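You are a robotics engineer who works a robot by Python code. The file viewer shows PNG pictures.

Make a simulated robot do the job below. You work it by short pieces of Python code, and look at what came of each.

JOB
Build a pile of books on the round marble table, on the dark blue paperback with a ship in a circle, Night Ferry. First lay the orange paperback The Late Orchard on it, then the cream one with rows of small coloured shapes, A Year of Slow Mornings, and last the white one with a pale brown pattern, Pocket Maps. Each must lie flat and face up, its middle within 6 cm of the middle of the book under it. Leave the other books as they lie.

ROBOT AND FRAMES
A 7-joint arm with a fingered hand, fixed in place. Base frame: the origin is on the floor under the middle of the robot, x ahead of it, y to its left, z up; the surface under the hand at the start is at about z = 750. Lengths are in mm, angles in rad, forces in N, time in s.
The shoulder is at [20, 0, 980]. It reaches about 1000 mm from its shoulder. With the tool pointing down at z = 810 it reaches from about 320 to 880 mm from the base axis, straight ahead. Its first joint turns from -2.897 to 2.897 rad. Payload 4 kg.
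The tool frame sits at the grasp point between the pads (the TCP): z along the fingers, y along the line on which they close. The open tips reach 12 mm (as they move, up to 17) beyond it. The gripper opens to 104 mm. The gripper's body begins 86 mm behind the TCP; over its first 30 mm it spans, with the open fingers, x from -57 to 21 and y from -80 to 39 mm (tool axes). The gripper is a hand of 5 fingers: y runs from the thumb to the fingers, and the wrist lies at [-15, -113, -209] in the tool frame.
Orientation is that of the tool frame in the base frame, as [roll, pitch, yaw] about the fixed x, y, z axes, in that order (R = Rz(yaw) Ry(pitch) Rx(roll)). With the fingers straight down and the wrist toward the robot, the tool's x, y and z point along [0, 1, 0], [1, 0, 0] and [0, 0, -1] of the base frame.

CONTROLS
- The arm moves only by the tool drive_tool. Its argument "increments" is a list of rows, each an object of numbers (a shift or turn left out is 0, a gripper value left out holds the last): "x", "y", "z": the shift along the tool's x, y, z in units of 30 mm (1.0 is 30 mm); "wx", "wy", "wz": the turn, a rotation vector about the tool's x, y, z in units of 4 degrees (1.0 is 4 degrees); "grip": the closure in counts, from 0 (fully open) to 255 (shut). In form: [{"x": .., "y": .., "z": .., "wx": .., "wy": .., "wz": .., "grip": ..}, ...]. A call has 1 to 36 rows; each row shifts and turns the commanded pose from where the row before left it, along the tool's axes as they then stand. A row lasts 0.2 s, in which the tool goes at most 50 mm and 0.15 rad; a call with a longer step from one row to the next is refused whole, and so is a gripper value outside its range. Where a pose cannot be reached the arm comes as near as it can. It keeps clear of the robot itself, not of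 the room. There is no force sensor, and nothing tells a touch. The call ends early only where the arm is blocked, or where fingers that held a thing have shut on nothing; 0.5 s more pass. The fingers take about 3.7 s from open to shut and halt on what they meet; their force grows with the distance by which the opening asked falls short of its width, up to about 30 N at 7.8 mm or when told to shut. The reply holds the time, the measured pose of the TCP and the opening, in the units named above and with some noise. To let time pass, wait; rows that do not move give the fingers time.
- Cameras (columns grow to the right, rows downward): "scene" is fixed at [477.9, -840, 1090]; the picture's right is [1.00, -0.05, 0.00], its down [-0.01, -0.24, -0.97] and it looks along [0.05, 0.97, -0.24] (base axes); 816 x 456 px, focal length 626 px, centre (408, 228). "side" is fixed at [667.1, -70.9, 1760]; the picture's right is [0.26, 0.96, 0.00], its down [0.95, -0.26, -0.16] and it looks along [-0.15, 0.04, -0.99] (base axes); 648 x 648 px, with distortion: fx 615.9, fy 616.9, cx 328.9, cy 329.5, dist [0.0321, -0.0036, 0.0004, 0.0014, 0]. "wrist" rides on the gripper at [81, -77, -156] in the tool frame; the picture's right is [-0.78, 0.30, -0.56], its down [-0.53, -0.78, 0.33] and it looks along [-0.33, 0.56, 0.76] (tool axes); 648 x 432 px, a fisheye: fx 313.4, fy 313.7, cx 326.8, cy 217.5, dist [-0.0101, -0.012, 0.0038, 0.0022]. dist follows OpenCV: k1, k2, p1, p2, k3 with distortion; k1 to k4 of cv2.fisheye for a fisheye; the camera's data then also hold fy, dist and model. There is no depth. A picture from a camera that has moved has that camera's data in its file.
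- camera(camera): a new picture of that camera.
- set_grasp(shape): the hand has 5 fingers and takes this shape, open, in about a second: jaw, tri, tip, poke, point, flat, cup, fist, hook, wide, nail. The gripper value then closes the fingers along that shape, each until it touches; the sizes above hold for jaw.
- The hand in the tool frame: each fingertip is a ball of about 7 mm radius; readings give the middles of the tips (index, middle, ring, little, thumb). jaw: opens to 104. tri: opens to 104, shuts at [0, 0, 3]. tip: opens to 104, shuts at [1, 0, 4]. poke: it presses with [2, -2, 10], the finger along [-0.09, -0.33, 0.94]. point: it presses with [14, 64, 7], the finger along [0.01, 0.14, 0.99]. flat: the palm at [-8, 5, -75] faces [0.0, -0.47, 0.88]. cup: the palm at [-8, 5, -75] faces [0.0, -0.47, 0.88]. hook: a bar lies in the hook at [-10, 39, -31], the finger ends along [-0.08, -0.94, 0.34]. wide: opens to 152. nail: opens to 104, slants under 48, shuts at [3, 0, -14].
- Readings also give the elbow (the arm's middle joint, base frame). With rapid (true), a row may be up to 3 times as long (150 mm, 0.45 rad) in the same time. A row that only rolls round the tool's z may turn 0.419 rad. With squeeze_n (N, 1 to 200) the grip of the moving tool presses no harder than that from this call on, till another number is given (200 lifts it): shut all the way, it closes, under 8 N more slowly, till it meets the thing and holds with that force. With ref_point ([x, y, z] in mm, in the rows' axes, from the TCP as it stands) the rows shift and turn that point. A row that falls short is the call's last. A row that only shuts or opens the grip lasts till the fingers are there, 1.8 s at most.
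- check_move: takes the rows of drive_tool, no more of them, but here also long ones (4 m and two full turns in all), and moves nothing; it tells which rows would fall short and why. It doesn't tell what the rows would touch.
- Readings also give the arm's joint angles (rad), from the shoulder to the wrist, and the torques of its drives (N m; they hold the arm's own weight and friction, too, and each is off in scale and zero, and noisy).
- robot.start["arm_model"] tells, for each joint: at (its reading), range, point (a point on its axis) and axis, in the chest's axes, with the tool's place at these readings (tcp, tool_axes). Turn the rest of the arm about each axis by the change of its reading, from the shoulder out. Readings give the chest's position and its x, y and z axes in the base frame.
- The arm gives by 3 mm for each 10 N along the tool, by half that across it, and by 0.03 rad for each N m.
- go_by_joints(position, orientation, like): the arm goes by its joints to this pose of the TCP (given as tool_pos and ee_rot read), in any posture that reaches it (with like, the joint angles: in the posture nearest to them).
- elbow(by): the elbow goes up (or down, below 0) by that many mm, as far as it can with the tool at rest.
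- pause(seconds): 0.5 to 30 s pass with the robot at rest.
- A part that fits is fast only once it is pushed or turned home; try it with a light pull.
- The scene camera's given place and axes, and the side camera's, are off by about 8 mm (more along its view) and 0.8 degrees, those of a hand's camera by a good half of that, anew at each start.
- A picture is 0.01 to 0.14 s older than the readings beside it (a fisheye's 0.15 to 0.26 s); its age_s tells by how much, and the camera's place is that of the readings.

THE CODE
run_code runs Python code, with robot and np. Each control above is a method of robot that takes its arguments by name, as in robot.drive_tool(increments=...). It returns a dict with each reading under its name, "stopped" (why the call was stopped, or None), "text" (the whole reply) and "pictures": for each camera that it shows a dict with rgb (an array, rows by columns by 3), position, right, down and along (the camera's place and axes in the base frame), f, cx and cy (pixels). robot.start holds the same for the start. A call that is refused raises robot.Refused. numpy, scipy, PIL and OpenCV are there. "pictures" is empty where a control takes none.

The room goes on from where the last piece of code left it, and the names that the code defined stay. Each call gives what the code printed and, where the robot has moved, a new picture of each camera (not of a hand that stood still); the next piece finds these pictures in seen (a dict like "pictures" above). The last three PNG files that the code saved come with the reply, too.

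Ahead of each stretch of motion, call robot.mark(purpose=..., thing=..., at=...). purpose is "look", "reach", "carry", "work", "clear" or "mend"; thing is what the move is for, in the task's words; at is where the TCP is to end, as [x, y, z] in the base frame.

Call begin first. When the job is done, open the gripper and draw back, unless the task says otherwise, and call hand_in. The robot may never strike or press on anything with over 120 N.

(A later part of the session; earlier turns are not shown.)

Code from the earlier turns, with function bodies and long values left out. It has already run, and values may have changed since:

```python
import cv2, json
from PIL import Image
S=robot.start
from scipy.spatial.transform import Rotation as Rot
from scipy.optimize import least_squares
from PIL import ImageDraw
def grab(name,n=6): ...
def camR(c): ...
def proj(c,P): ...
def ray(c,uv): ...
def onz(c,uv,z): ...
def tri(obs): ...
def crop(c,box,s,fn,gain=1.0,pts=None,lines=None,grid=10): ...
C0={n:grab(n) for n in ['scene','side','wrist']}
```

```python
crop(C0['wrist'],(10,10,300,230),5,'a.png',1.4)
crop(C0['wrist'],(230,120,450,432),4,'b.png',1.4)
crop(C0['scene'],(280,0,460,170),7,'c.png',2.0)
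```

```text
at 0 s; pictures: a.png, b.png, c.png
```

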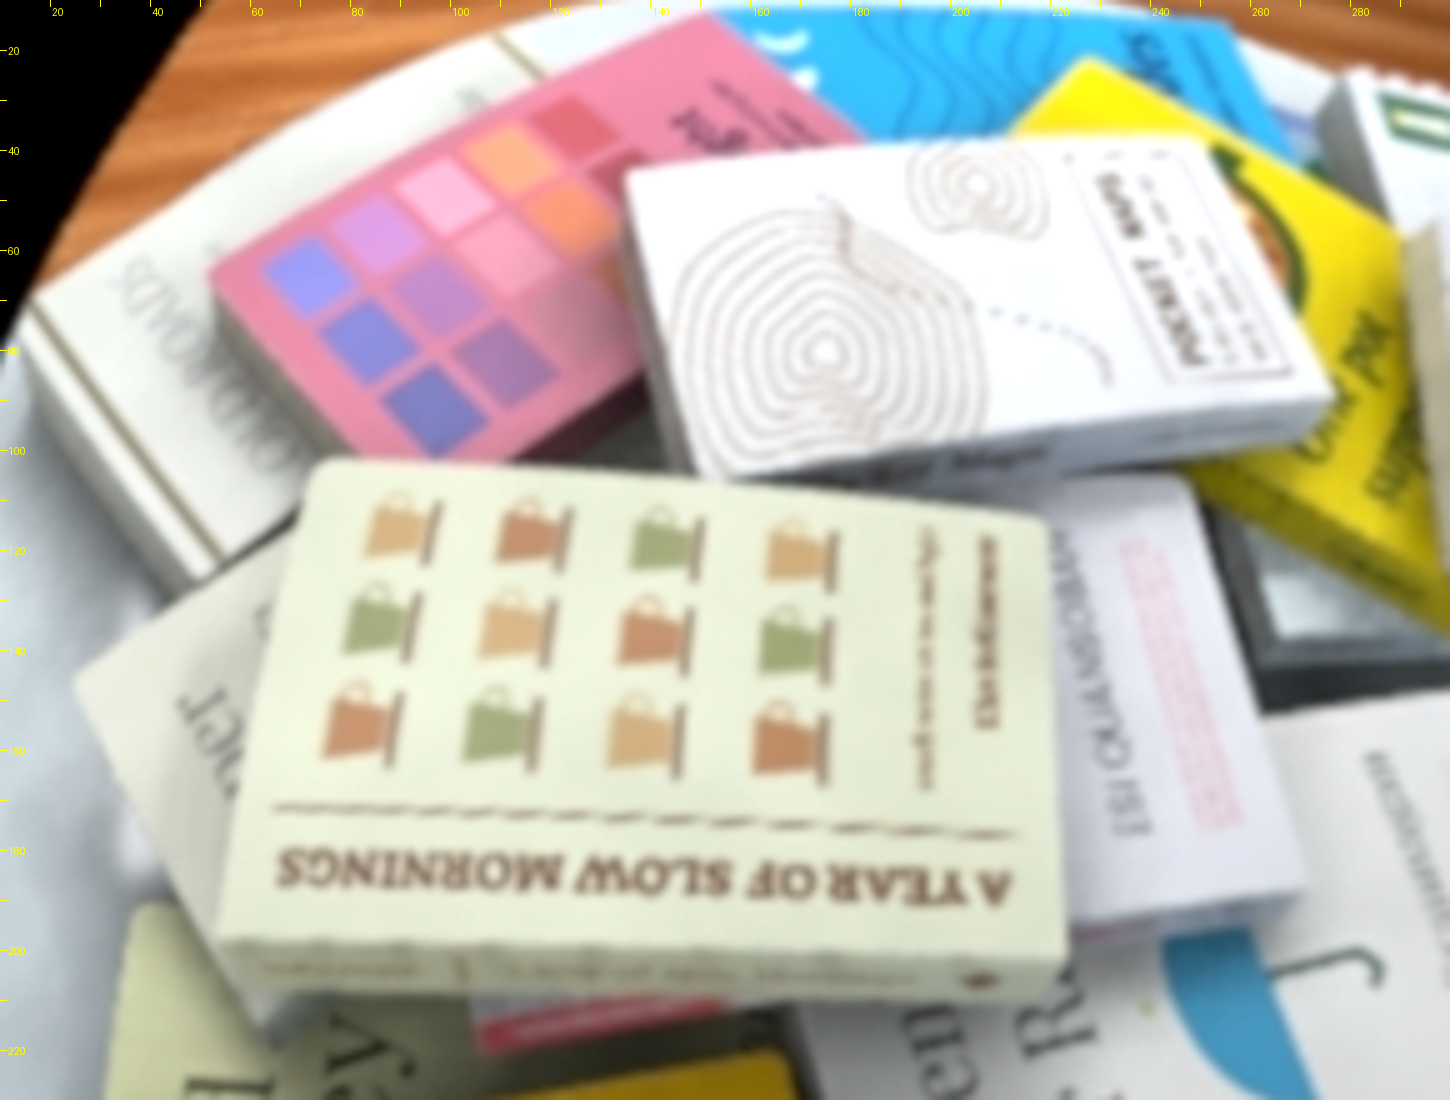

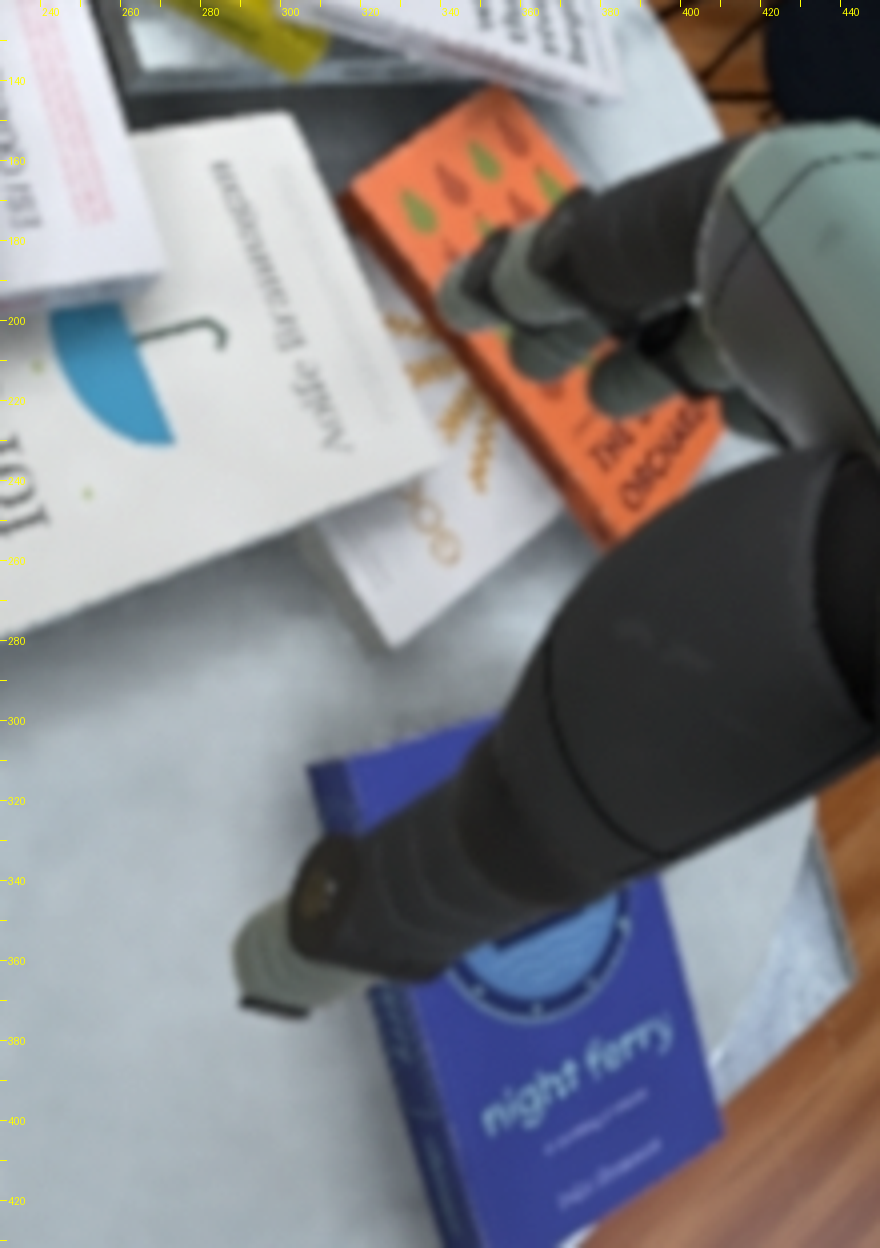

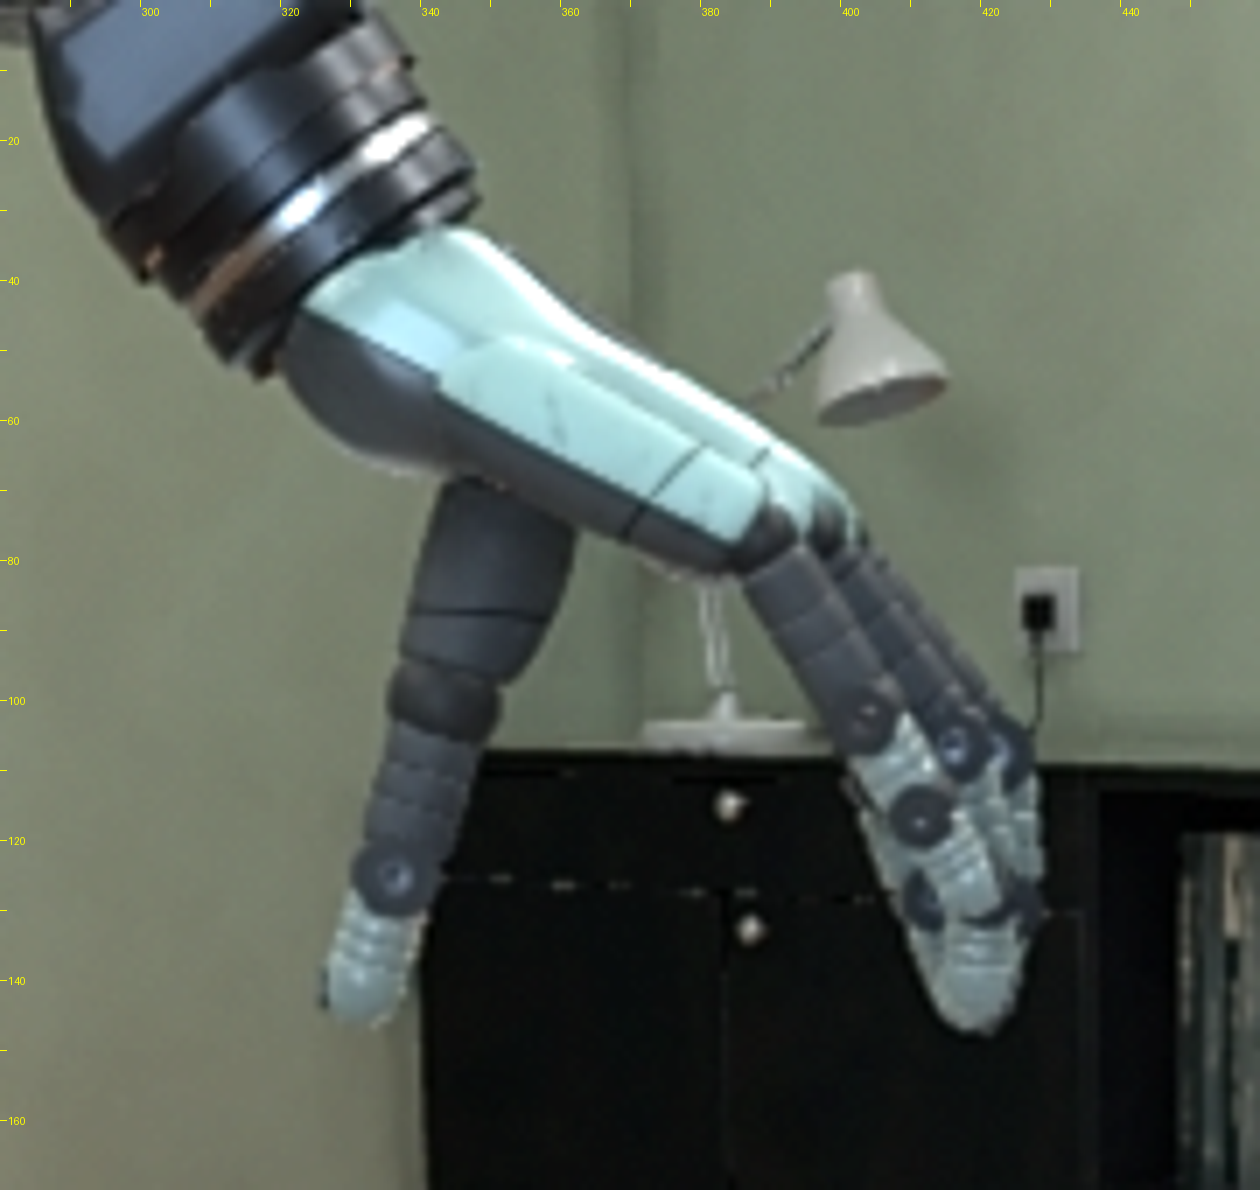

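```python
OBS={
'o_nl':dict(scene=(546.8,353.7),side=(246.2,439.3),wrist=(383.8,256.8)),
'o_nr':dict(scene=(666.7,368.3),side=(234.5,523.2)),
'o_fl':dict(scene=(565.3,294.8),side=(376.2,457),wrist=(317.8,166.3)),
'o_fr':dict(scene=(660.5,304.7),wrist=(356.3,140.8)),
'pear':dict(scene=(620.8,323.8),side=(312,500.2)),
'l_n':dict(scene=(512,315),side=(310.8,410.7),wrist=(340.8,235)),
'l_r':dict(scene=(563.8,284.2),side=(402.5,457.2),wrist=(302.5,147.8)),
'g':dict(scene=(458.7,336.2),side=(290.7,370.8),wrist=(328.5,282)),
'c_l':dict(scene=(365.5,221.2),side=(497.6,230.4),wrist=(53.6,197.6)),
'c_n':dict(scene=(433.8,243.5),side=(413,324.4),wrist=(223.4,201.4)),
'c_r':dict(scene=(492.6,230),side=(476.6,380.4),wrist=(219.4,113.2)),
'c_f':dict(scene=(421.3,211.2),side=(560.6,283),wrist=(72.6,101.4)),
'p_n':dict(scene=(567.5,238.3),side=(471,461.6),wrist=(276.8,88.8)),
'p_r':dict(scene=(593.6,222.7),side=(552,496),wrist=(249.6,36.8)),
'p_f':dict(scene=(490.8,210.8),side=(596,367.4),wrist=(134.8,44.4)),
'p_l':dict(side=(517,335.8),wrist=(150.6,106)),
'e_n':dict(scene=(485.8,267.8),side=(393.8,381),wrist=(271.4,186.8)),
'e_r':dict(scene=(536.2,249.2),side=(473,429),wrist=(247.4,104.8)),
'r_l':dict(scene=(571.3,250),side=(425,463.7)),
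'b_l':dict(scene=(263.3,380.7),side=(183.5,258.5)),
'b_f':dict(scene=(417.7,326.8),side=(289,338.3),wrist=(316.3,310)),
'b_r':dict(scene=(496.7,360.8),side=(236.2,405)),
'b_n':dict(scene=(336.3,433),side=(130.8,322.8),wrist=(411.3,403.8)),
}
def adj(c,p):
    c=dict(c); R=Rot.from_rotvec(p[3:6]).as_matrix()
    c['position']=np.array(c['position'])+p[:3]
    for k in('right','down','along'): c[k]=R@c[k]
    return c
names=list(OBS); cams=['scene','side','wrist']
P0=np.array([tri([(C0[c],uv) for c,uv in OBS[n].items()])[0] for n in names])
R0=Rot.from_euler('xyz',S['ee_rot']).as_matrix(); T0=np.array(S['tool_pos'])
ft=np.array(S['fingertips'])@R0.T+T0
KN=[('scene',ft[4],(332.6,140.7),1.0),('wrist',ft[4],(301.3,360),3),('wrist',ft[0],(347.5,194.5),3),('side',ft[3],(335.5,300.5),2),('side',ft[0],(375,295.5),2)]
for c,P,uv,s in KN: print(c,proj(C0[c],P),uv)
def res(x):
    cc={c:adj(C0[c],x[6*i:6*i+6]) for i,c in enumerate(cams)}; P=dict(zip(names,x[18:].reshape(-1,3))); r=[]
    for n in names:
        for c,uv in OBS[n].items(): r+=list((proj(cc[c],P[n])[0]-uv)/0.6)
    for c,Q,uv,s in KN: r+=list((proj(cc[c],Q)[0]-uv)/s)
    for i,c in enumerate(cams):
        k=0.55 if c=='wrist' else 1
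        r+=list(x[6*i:6*i+3]/(6*k))+list(x[6*i+3:6*i+6]/(0.009*k))
    zb=[P[n][2] for n in('b_l','b_f','b_r','b_n')]; r+=list((zb-np.mean(zb))/0.5)
    zb=[P[n][2] for n in('o_nl','o_nr','o_fl','o_fr')]; r+=list((zb-np.mean(zb))/0.7)
    return np.array(r)
sol=least_squares(res,np.r_[np.zeros(18),P0.ravel()],x_scale='jac')
print(sol.cost, sol.x[:18].reshape(3,6).round(4))
CC={c:adj(C0[c],sol.x[6*i:6*i+6]) for i,c in enumerate(cams)}
P=dict(zip(names,sol.x[18:].reshape(-1,3)))
for n,p0 in zip(names,P0): print(n,P[n].round(1),p0.round(1),[(proj(CC[c],P[n])[0]-uv).round(1) for c,uv in OBS[n].items()])
for q in (['o_nl','o_nr','o_fr','o_fl'],['c_l','c_n','c_r','c_f'],['p_l','p_n','p_r','p_f'],['b_l','b_n','b_r','b_f']):
    Q=np.array([P[n] for n in q]); print(q,Q.mean(0).round(1),np.linalg.norm(Q-np.roll(Q,-1,0),axis=1).round(1))
for n,uv in [('o_nl',(546.2,366.2)),('o_nr',(665,381.7)),('c_n',(433.8,260)),('p_n',(567.2,252.2)),('b_l',(264.7,406.3)),('b_r',(495.3,386.2))]:
    ts=np.arange(0,50,.1); e=[abs(proj(CC['scene'],P[n]-[0,0,t])[0][1]-uv[1]) for t in ts]; t=ts[np.argmin(e)]; print(n,'thick',t,'bottom',P[n][2]-t)
```

```text
scene [[322.21724568 138.25025983]] (332.6, 140.7)
wrist [[291.25815747 365.07056586]] (301.3, 360)
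wrist [[339.93212395 199.73028875]] (347.5, 194.5)
side [[332.82018623 297.9685115 ]] (335.5, 300.5)
side [[370.61271412 291.7793289 ]] (375, 295.5)
44.880249623854624 [[-5.9961e+00 -1.2587e+00  8.9670e-01  3.0000e-03  1.1600e-02  7.0000e-03]
 [-8.1270e-01  2.4990e-01 -4.5315e+00 -1.6000e-03  2.8000e-03  1.7300e-02]
 [-4.5534e+00  3.3962e+00 -2.1568e+00 -2.0000e-04  5.2000e-03 -3.9000e-03]]
o_nl [ 650.  -197.4  785.9] [ 657.8 -198.6  785.5] [array([-0.2, -0.2]), array([2.3, 0.2]), array([2.9, 1.3])]
o_nr [ 765.5 -245.3  787.5] [ 771.7 -248.8  789.6] [array([-0. ,  0.3]), array([ 0.2, -0. ])]
o_fl [724.1 -13.3 787.4] [733.8 -15.4 788.4] [array([0.1, 0.2]), array([-0.4, -0. ]), array([-0.5, -0.3])]
o_fr [839.1 -62.5 787.7] [852.4 -66.4 789.1] [array([0.1, 0.5]), array([-0.3, -0. ])]
pear [ 762.  -123.9  788.3] [ 770.2 -126.4  789.1] [array([ 0., -0.]), array([ 0., -0.])]
l_n [631.9 -93.2 791.7] [640.4 -94.7 792.5] [array([-0. , -0.2]), array([-0.1,  0.3]), array([-0.2,  0.3])]
l_r [733.7  25.3 790.7] [743.9  23.4 791. ] [array([ 0.6, -0.4]), array([-0.6, -0.3]), array([-0.7, -0. ])]
g [ 561.5 -109.7  771.5] [ 569.8 -110.5  772.1] [array([-0. , -0.1]), array([-0.2,  0.1]), array([-0.2, -0.1])]
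c_l [437.3 253.2 839.1] [447.6 258.3 833.2] [array([ 0.3, -0.1]), array([-0.4,  0.2]), array([-0.4, -0. ])]
c_n [546.5  88.2 839.9] [556.4  88.6 838. ] [array([ 0.3, -0.3]), array([-0.2,  0.2]), array([-0.3,  0.2])]
c_r [649.9 156.8 841.7] [661.2 157.2 839.9] [array([0.5, 0.1]), array([ 0. , -0.5]), array([0., 0.])]
c_f [540.5 321.5 840.4] [552.9 327.3 834.9] [array([-0.3,  0.1]), array([ 0.2, -0. ]), array([0.3, 0. ])]
p_n [762.  116.1 836.2] [773.4 115.  835.9] [array([-0.2, -0.3]), array([0.1, 0.4]), array([-0.2,  0.4])]
p_r [836.2 214.5 836.7] [849.3 214.2 836.2] [array([-0.5,  0.1]), array([0.1, 0.4]), array([0.1, 0.1])]
p_f [675.4 334.5 835. ] [689.3 338.4 831.5] [array([-0.5,  0.4]), array([-0.1,  0.1]), array([ 0.2, -0.4])]
p_l [601.2 235.4 836.7] [609.9 237.  836.2] [array([ 0.1, -0. ]), array([0., 0.])]
e_n [619.7  41.6 813. ] [629.7  40.8 812.3] [array([0.1, 0. ]), array([ 0.1, -0.1]), array([0.1, 0.1])]
e_r [718.6 137.5 813.2] [730.2 137.1 812.1] [array([ 0.4, -0.3]), array([-0. , -0.1]), array([-0.2,  0.3])]
r_l [748.6  50.7 834.9] [759.1  49.8 834.6] [array([-0.4,  0. ]), array([-0. ,  0.4])]
b_l [ 340.8 -234.7  781.9] [ 346.7 -228.3  777.1] [array([ 0.1, -0. ]), array([-0.1, -0.1])]
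b_f [ 510.1 -100.   781.7] [ 518.5 -100.3  781.5] [array([-0.2, -0.2]), array([-0.7, -0.6]), array([ 0., -1.])]
b_r [ 592.8 -204.3  782. ] [ 600.4 -203.9  781.2] [array([0.3, 0.1]), array([ 0. , -0.4])]
b_n [ 424.3 -339.2  782.1] [ 430.7 -338.   784.1] [array([-0.2,  0. ]), array([-0.4,  0.2]), array([-0.7, -0.5])]
['o_nl', 'o_nr', 'o_fr', 'o_fl'] [ 744.7 -129.7  787.1] [125.1 197.  125.  198.4]
['c_l', 'c_n', 'c_r', 'c_f'] [543.6 204.9 840.3] [197.8 124.  197.7 123.7]
['p_l', 'p_n', 'p_r', 'p_f'] [718.7 225.1 836.1] [200.2 123.2 200.7 123.8]
['b_l', 'b_n', 'b_r', 'b_f'] [ 467.  -219.5  781.9] [133.8 215.9 133.1 216.3]
o_nl thick 15.5 bottom 770.3687989796082
o_nr thick 15.100000000000001 bottom 772.3772946210543
c_n thick 26.900000000000002 bottom 813.0335369020016
p_n thick 23.5 bottom 812.6665064187495
b_l thick 29.700000000000003 bottom 752.1716474905835
b_r thick 30.8 bottom 751.1747102363277
at 0 s; pictures: none, as the robot has not moved
```

```python
sc,sd,wr=CC['scene'],CC['side'],CC['wrist']
print('riv near',tri([(sc,(713.8,313)),(sd,(331.5,581.5))]))
print('riv far',tri([(sc,(627.5,226)),(sd,(505,532))]))
print('riv right',tri([(sc,(767,280)),(sd,(411,650))]))
print('gb corner',onz(sc,(644,388),751.5), onz(sd,(270.5,441),771.5), onz(sd,(367,441),771.5), onz(sd,(364,454),771.5))
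crop(C0['scene'],(560,215,816,345),6,'a.png',1.5)
crop(C0['side'],(320,420,648,648),4,'b.png',1.8)
crop(C0['wrist'],(200,10,420,170),6,'c.png',1.3)
```

```text
riv near (array([ 879.10854313, -123.43401763,  799.14549644]), [array([ 0.2, -0. ]), array([ 0.1, -0.2])])
riv far (array([864.17003222, 131.678895  , 849.96255316]), [array([-0.2,  0. ]), array([0. , 0.2])])
riv right (array([995.03534797, -37.23561212, 810.45394046]), [array([-1.9,  0.2]), array([-0.3,  1.8])])
gb corner [ 754.79278118 -219.23841752  751.5       ] [ 660.58911617 -166.16939346  771.5       ] [698.0605379  -19.32232837 771.5       ] [716.16347423 -29.01887216 771.5       ]
at 0 s; pictures: a.png, b.png, c.png
```

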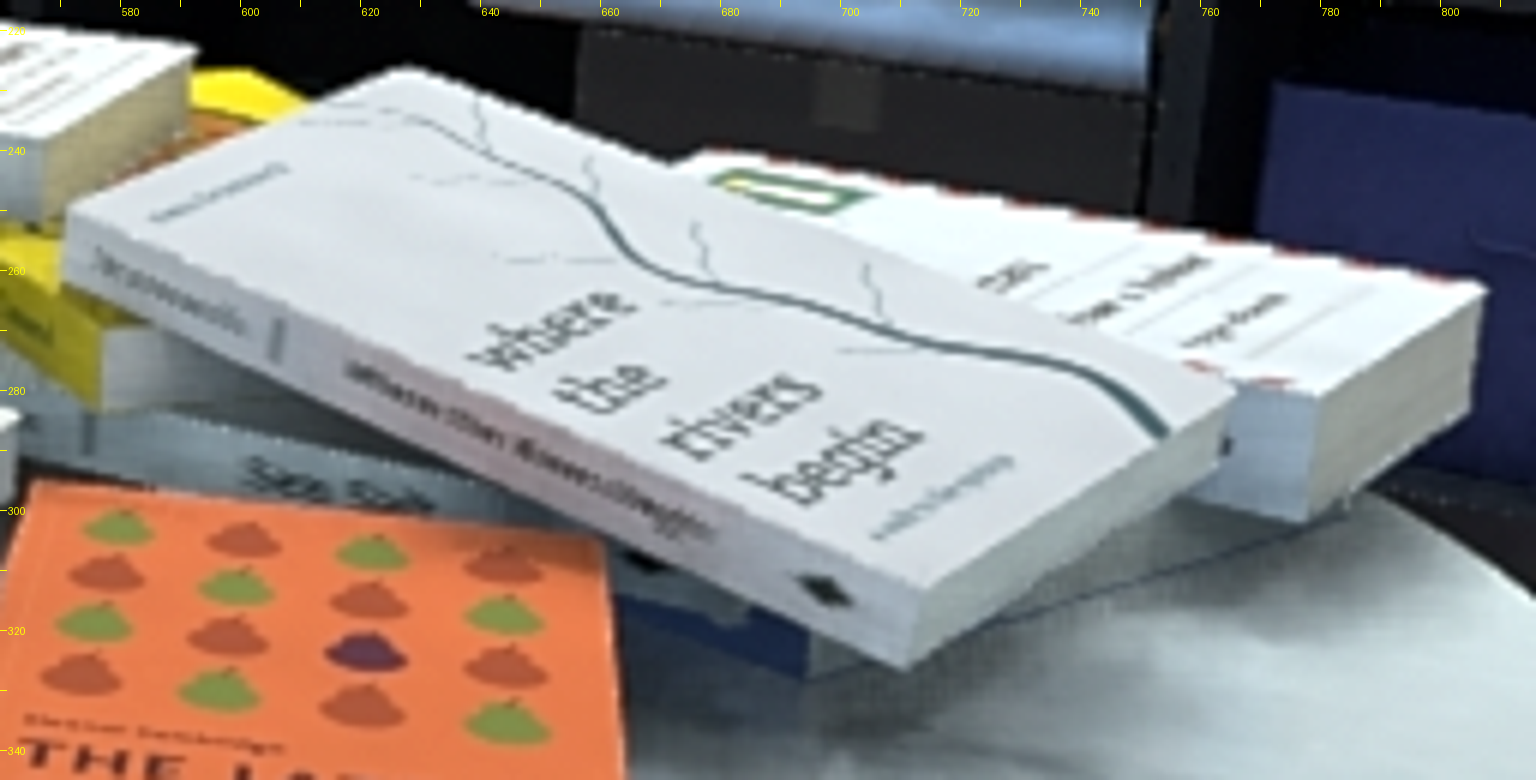

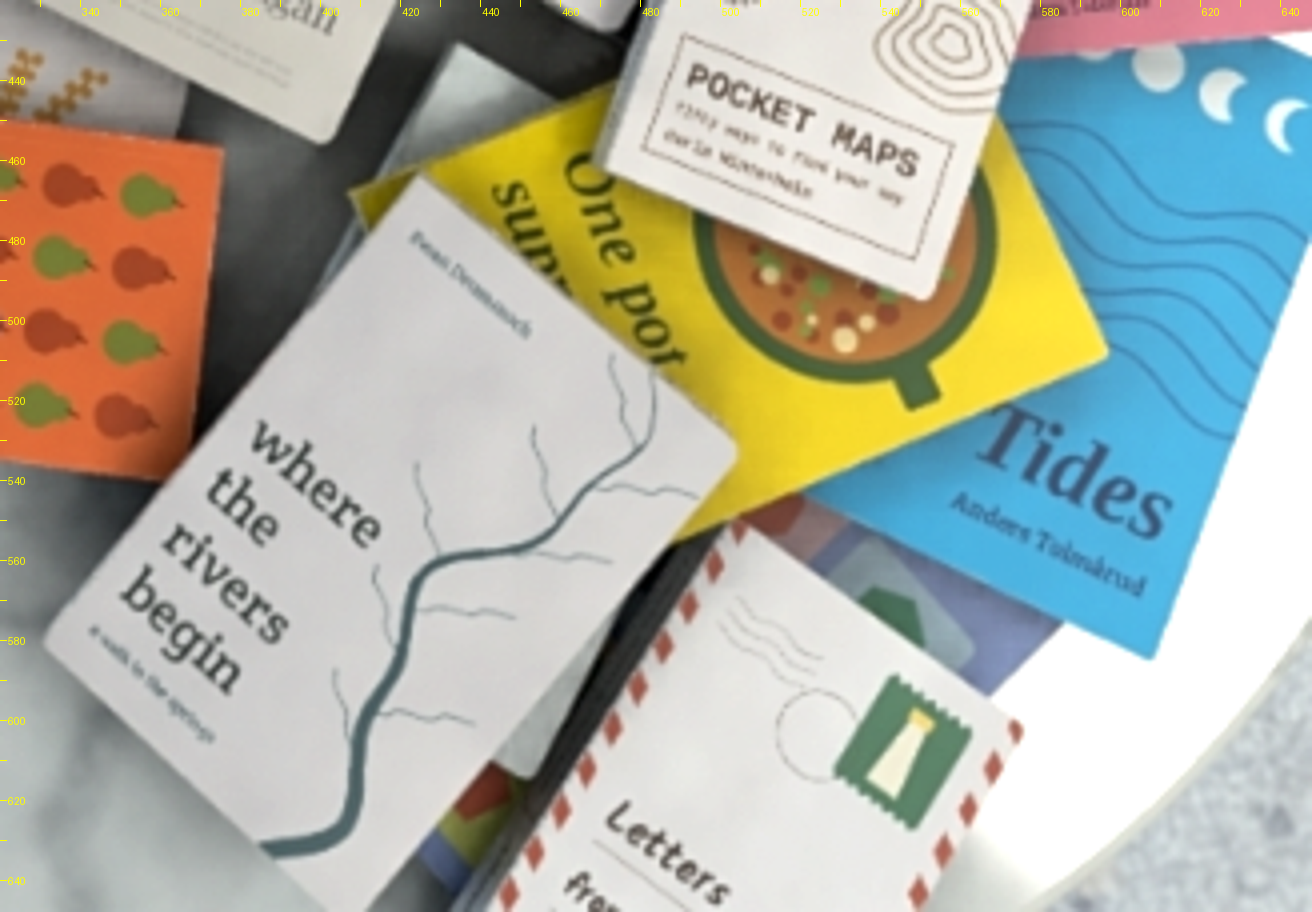

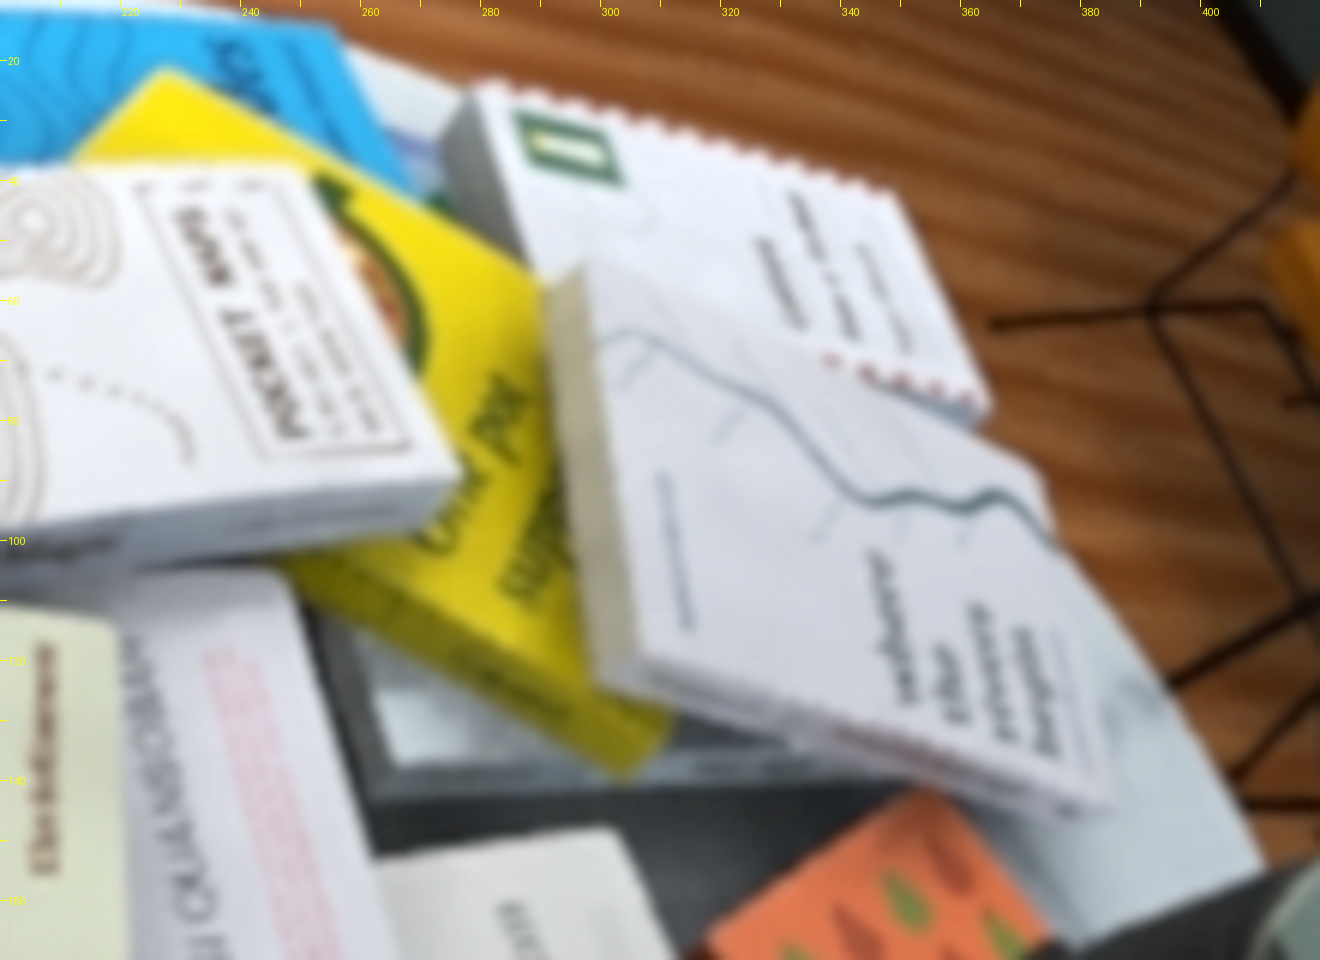

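```python
def Rdown(yaw_deg,tilt=0,roll=0):
    a=np.radians(yaw_deg); y=np.array([np.cos(a),np.sin(a),0]); z=np.array([0,0,-1.]); x=np.cross(y,z)
    return np.c_[x,y,z]@Rot.from_euler('x',tilt,degrees=True).as_matrix()@Rot.from_euler('y',roll,degrees=True).as_matrix()
def show(r):
    print({k:r[k] for k in('t','stopped','tool_pos','ee_rot','opening','fingertips','joint angles','joint torques')})
robot.mark(purpose='reach',thing='the orange paperback The Late Orchard',at=[746,-125,778])
r=robot.set_grasp(shape='wide'); show(r)
C1={n:grab(n,4) for n in ['scene','side','wrist']}
crop(C1['scene'],(280,0,470,170),7,'a.png',2.0)
```

```text
{'t': 0.9, 'stopped': None, 'tool_pos': [461.0, 17.5, 1007.9], 'ee_rot': [-3.141, -0.002, 1.572], 'opening': 150.8, 'fingertips': [[5.5, 82.2, -13.3], [-10.9, 82.2, -13.0], [-28.6, 79.4, -12.5], [-45.1, 73.0, -32.8], [-1.9, -82.7, -13.4]], 'joint angles': [0.04, -0.065, 0.045, 2.019, -0.002, 0.541, 0.009], 'joint torques': [0.74, -10.64, -0.18, -10.51, -0.07, -1.1, 0.04]}
at 1 s; pictures: scene, wrist, side, a.png
```

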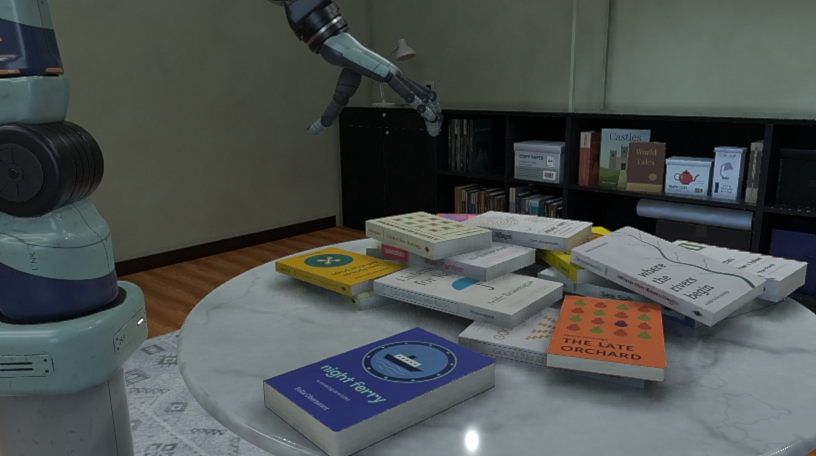

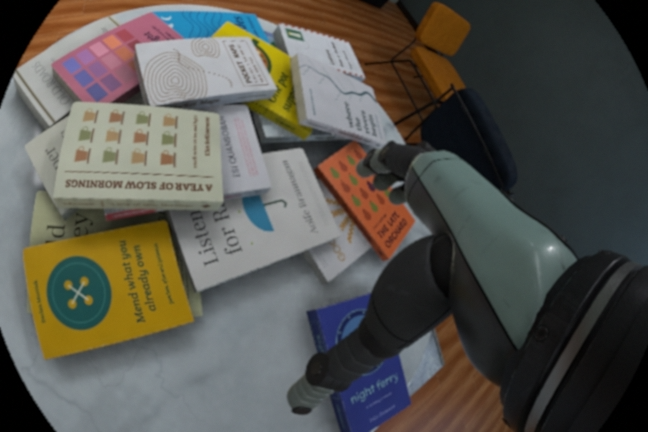

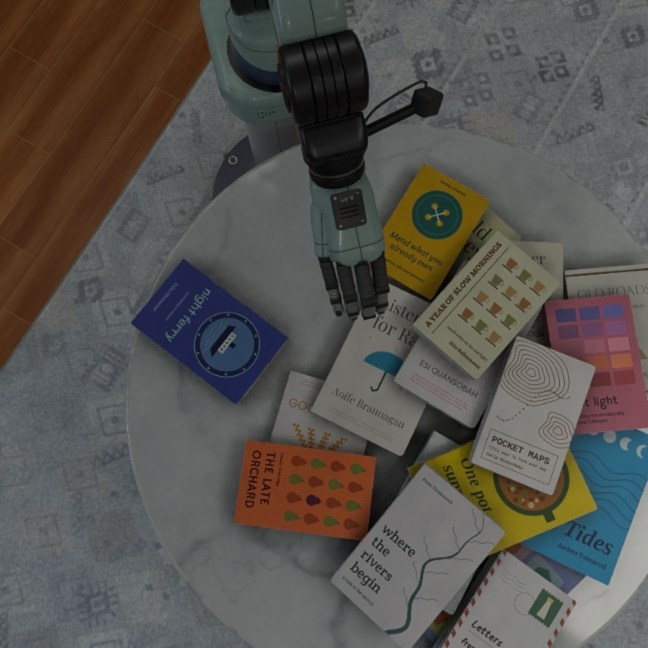

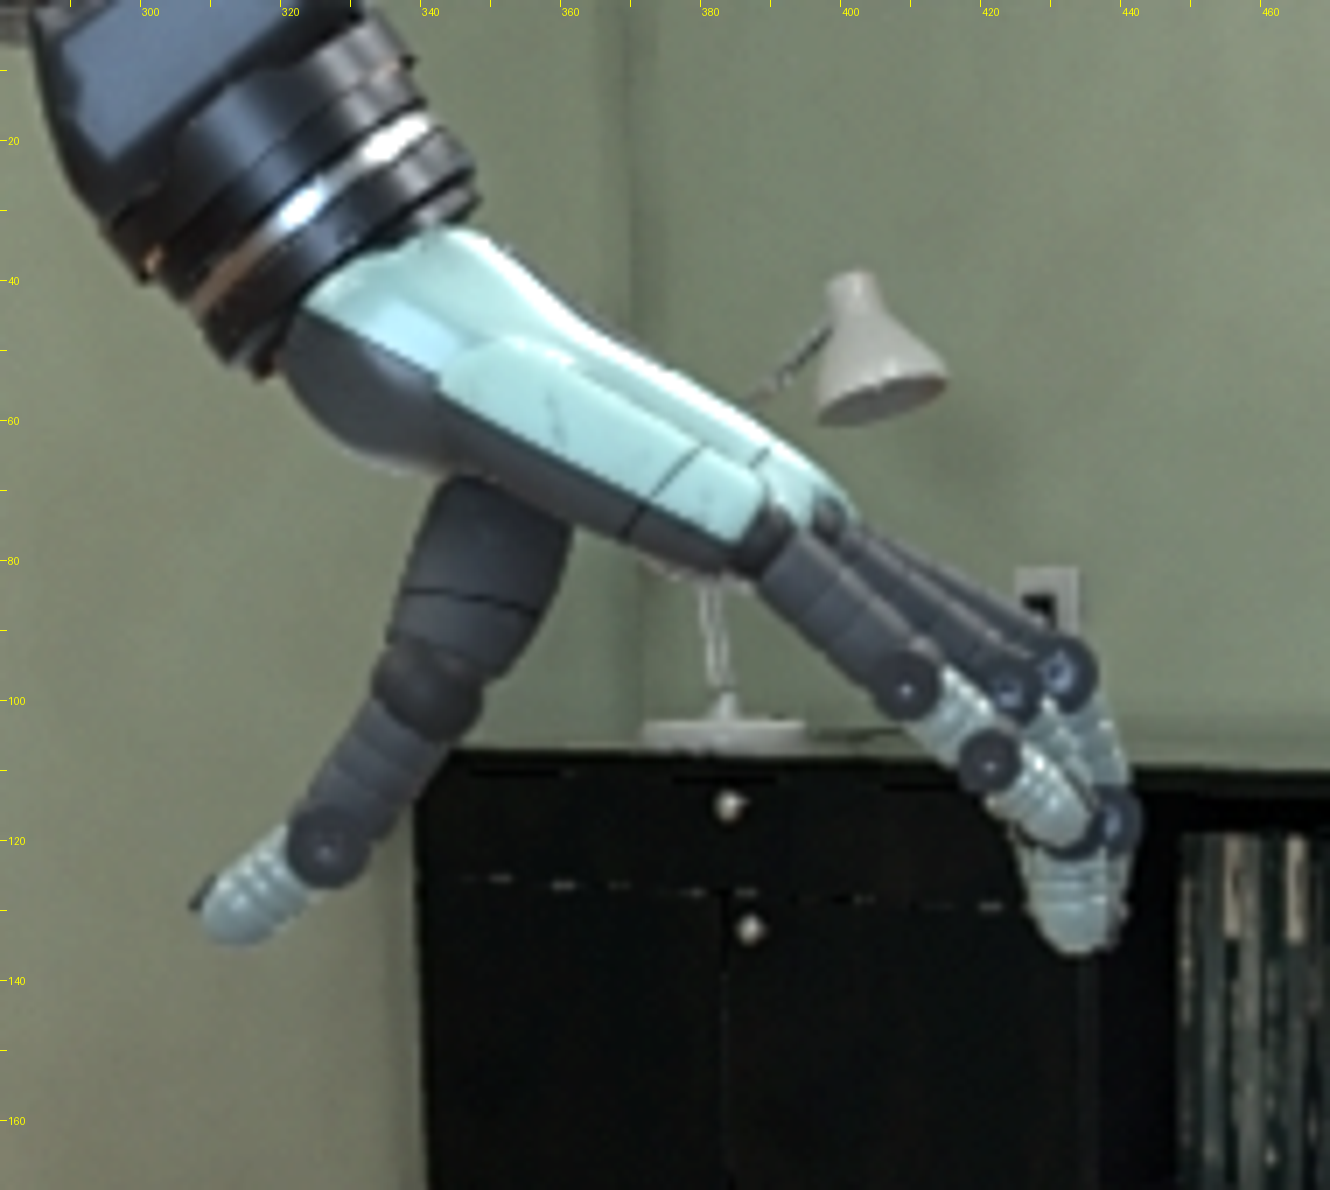

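```python
from scipy.spatial.transform import Slerp
cmd={'p':np.array([461.0,17.6,1007.8]),'R':Rdown(0)}
def mkrows(poses,grips=None,start=None):
    p,R=(cmd['p'],cmd['R']) if start is None else start; rows=[]
    for i,(q,Q) in enumerate(poses):
        d=R.T@(np.array(q,float)-p)/30; w=np.degrees(Rot.from_matrix(R.T@Q).as_rotvec())/4
        row=dict(x=float(d[0]),y=float(d[1]),z=float(d[2]),wx=float(w[0]),wy=float(w[1]),wz=float(w[2]))
        if grips is not None and grips[i] is not None: row['grip']=int(round(grips[i]))
        rows.append(row); p,R=np.array(q,float),Q
    return rows
LOG=[]
def drive(poses,grips=None,**kw):
    r=robot.drive_tool(increments=mkrows(poses,grips),**kw)
    cmd['p'],cmd['R']=np.array(poses[-1][0],float),poses[-1][1]
    LOG.append(r); show(r)
    Rm=Rot.from_euler('xyz',r['ee_rot']).as_matrix()
    print('pos err',(np.array(r['tool_pos'])-cmd['p']).round(1),'rot err deg',np.degrees(Rot.from_matrix(cmd['R'].T@Rm).as_rotvec()).round(2))
    print('tips base',tips(r).round(1).tolist())
    if r['stopped']: print(r['text'])
    return r
def tips(r): return np.array(r['fingertips'])@Rot.from_euler('xyz',r['ee_rot']).as_matrix().T+np.array(r['tool_pos'])
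def ease(t,a=0.3):
    # trapezoid speed profile
    v=1/(1-a)
    return np.where(t<a,v*t*t/(2*a),np.where(t>1-a,1-v*(1-t)**2/(2*a),v*(t-a/2)))
def bez(ctrl,s):
    from math import comb
    n=len(ctrl)-1; s=np.atleast_1d(s)[:,None]
    return sum(comb(n,i)*s**i*(1-s)**(n-i)*np.array(c,float) for i,c in enumerate(ctrl))
def curve(ctrl,R1,n,rs=(0,1),start=None):
    p,R=(cmd['p'],cmd['R']) if start is None else start
    D=bez([p]+list(ctrl),np.linspace(0,1,400)); L=np.r_[0,np.cumsum(np.linalg.norm(np.diff(D,axis=0),axis=1))]
    t=np.arange(1,n+1)/n; s=ease(t)
    pts=np.c_[[np.interp(s*L[-1],L,D[:,k]) for k in range(3)]].T
    w=Rot.from_matrix(R.T@R1).as_rotvec(); sr=ease(np.clip((t-rs[0])/(rs[1]-rs[0]),0,1),0.2)
    poses=[(pts[i],R@Rot.from_rotvec(w*sr[i]).as_matrix()) for i in range(n)]
    print('max step',np.linalg.norm(np.diff(np.r_[[p],pts],axis=0),axis=1).max().round(1),'max turn',(np.diff(np.r_[0,sr]).max()*np.linalg.norm(w)).round(3))
    return poses
Ro=Rdown(-22.5); oc=np.array([744.7,-129.7,787.1]); og=oc+6*Ro[:,0]
ps=curve([[650,-75,980],[og[0],og[1],930],[og[0],og[1],812]],Ro,14,rs=(0,0.8))
print(robot.check_move(increments=mkrows(ps+[(np.array([og[0],og[1],770]),Ro)]))['text'])
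```

```text
max step 42.0 max turn 0.044
every row is in reach
fingertips at the last pose, as now bent (base frame): [[825.0, -150.0, 783.0], [819.0, -166.0, 783.0], [809.0, -180.0, 783.0], [798.0, -193.0, 803.0], [670.0, -93.0, 784.0]]
at 1 s; pictures: scene, wrist, side
```

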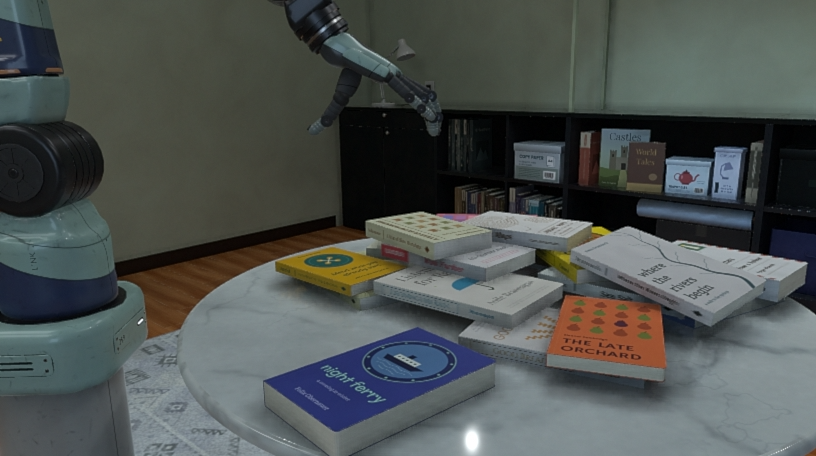

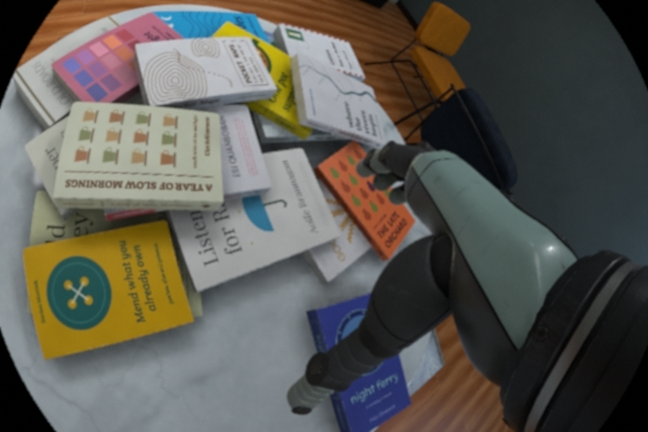

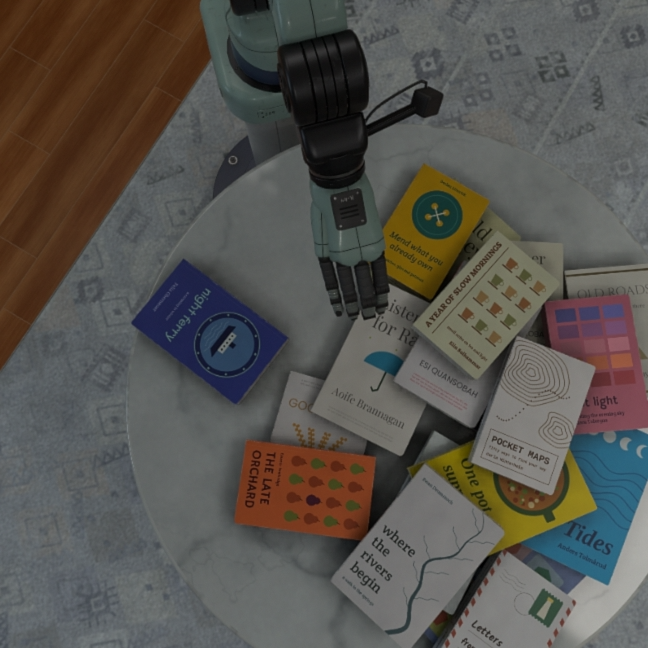

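```python
ps=curve([[650,-75,980],[og[0],og[1],930],[og[0],og[1],805]],Ro,14,rs=(0,0.8))
r=drive(ps,[0]*6+[24]*8)
C2={n:grab(n,4) for n in ['scene','side','wrist']}; r2=r
Rw0=R0.copy()
def wristcam(c,r):
    # fitted correction of the hand camera, carried in the tool frame
    Rt=Rot.from_euler('xyz',r['ee_rot']).as_matrix(); p=WP
    return adj(c,np.r_[Rt@p[:3],Rt@p[3:]])
WP=np.r_[R0.T@sol.x[12:15],R0.T@sol.x[15:18]]
T=tips(r)
crop(C2['scene'],(490,170,740,400),5,'a.png',1.5,pts=proj(sc,T))
crop(C2['side'],(200,380,420,600),5,'b.png',1.7,pts=proj(sd,T))
w=wristcam(C2['wrist'],r)
crop(C2['wrist'],(130,100,560,432),3,'c.png',1.4,pts=np.r_[proj(w,T),proj(w,[P[n] for n in('o_nl','o_nr','o_fr','o_fl','pear','l_n','l_r')])])
```

```text
max step 42.5 max turn 0.044
{'t': 4.2, 'stopped': None, 'tool_pos': [746.1, -123.7, 804.5], 'ee_rot': [3.141, 0.002, 1.179], 'opening': 138.0, 'fingertips': [[5.5, 74.0, -8.2], [-10.8, 76.5, -7.2], [-27.7, 76.5, -10.9], [-43.7, 72.3, -32.0], [-0.3, -77.2, -8.3]], 'joint angles': [0.07, 0.913, -0.143, 1.218, -0.133, 0.393, 0.374], 'joint torques': [0.81, -32.32, -1.87, -10.01, -0.15, -1.04, 0.05]}
pos err [-0.9  0.5 -0.5] rot err deg [-0.03 -0.11 -0.05]
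tips base [[816.6, -146.9, 812.7], [812.7, -162.9, 811.8], [806.2, -178.5, 815.5], [796.2, -191.6, 836.6], [674.6, -94.5, 812.8]]
at 4 s; pictures: scene, wrist, side, a.png, b.png, c.png
```

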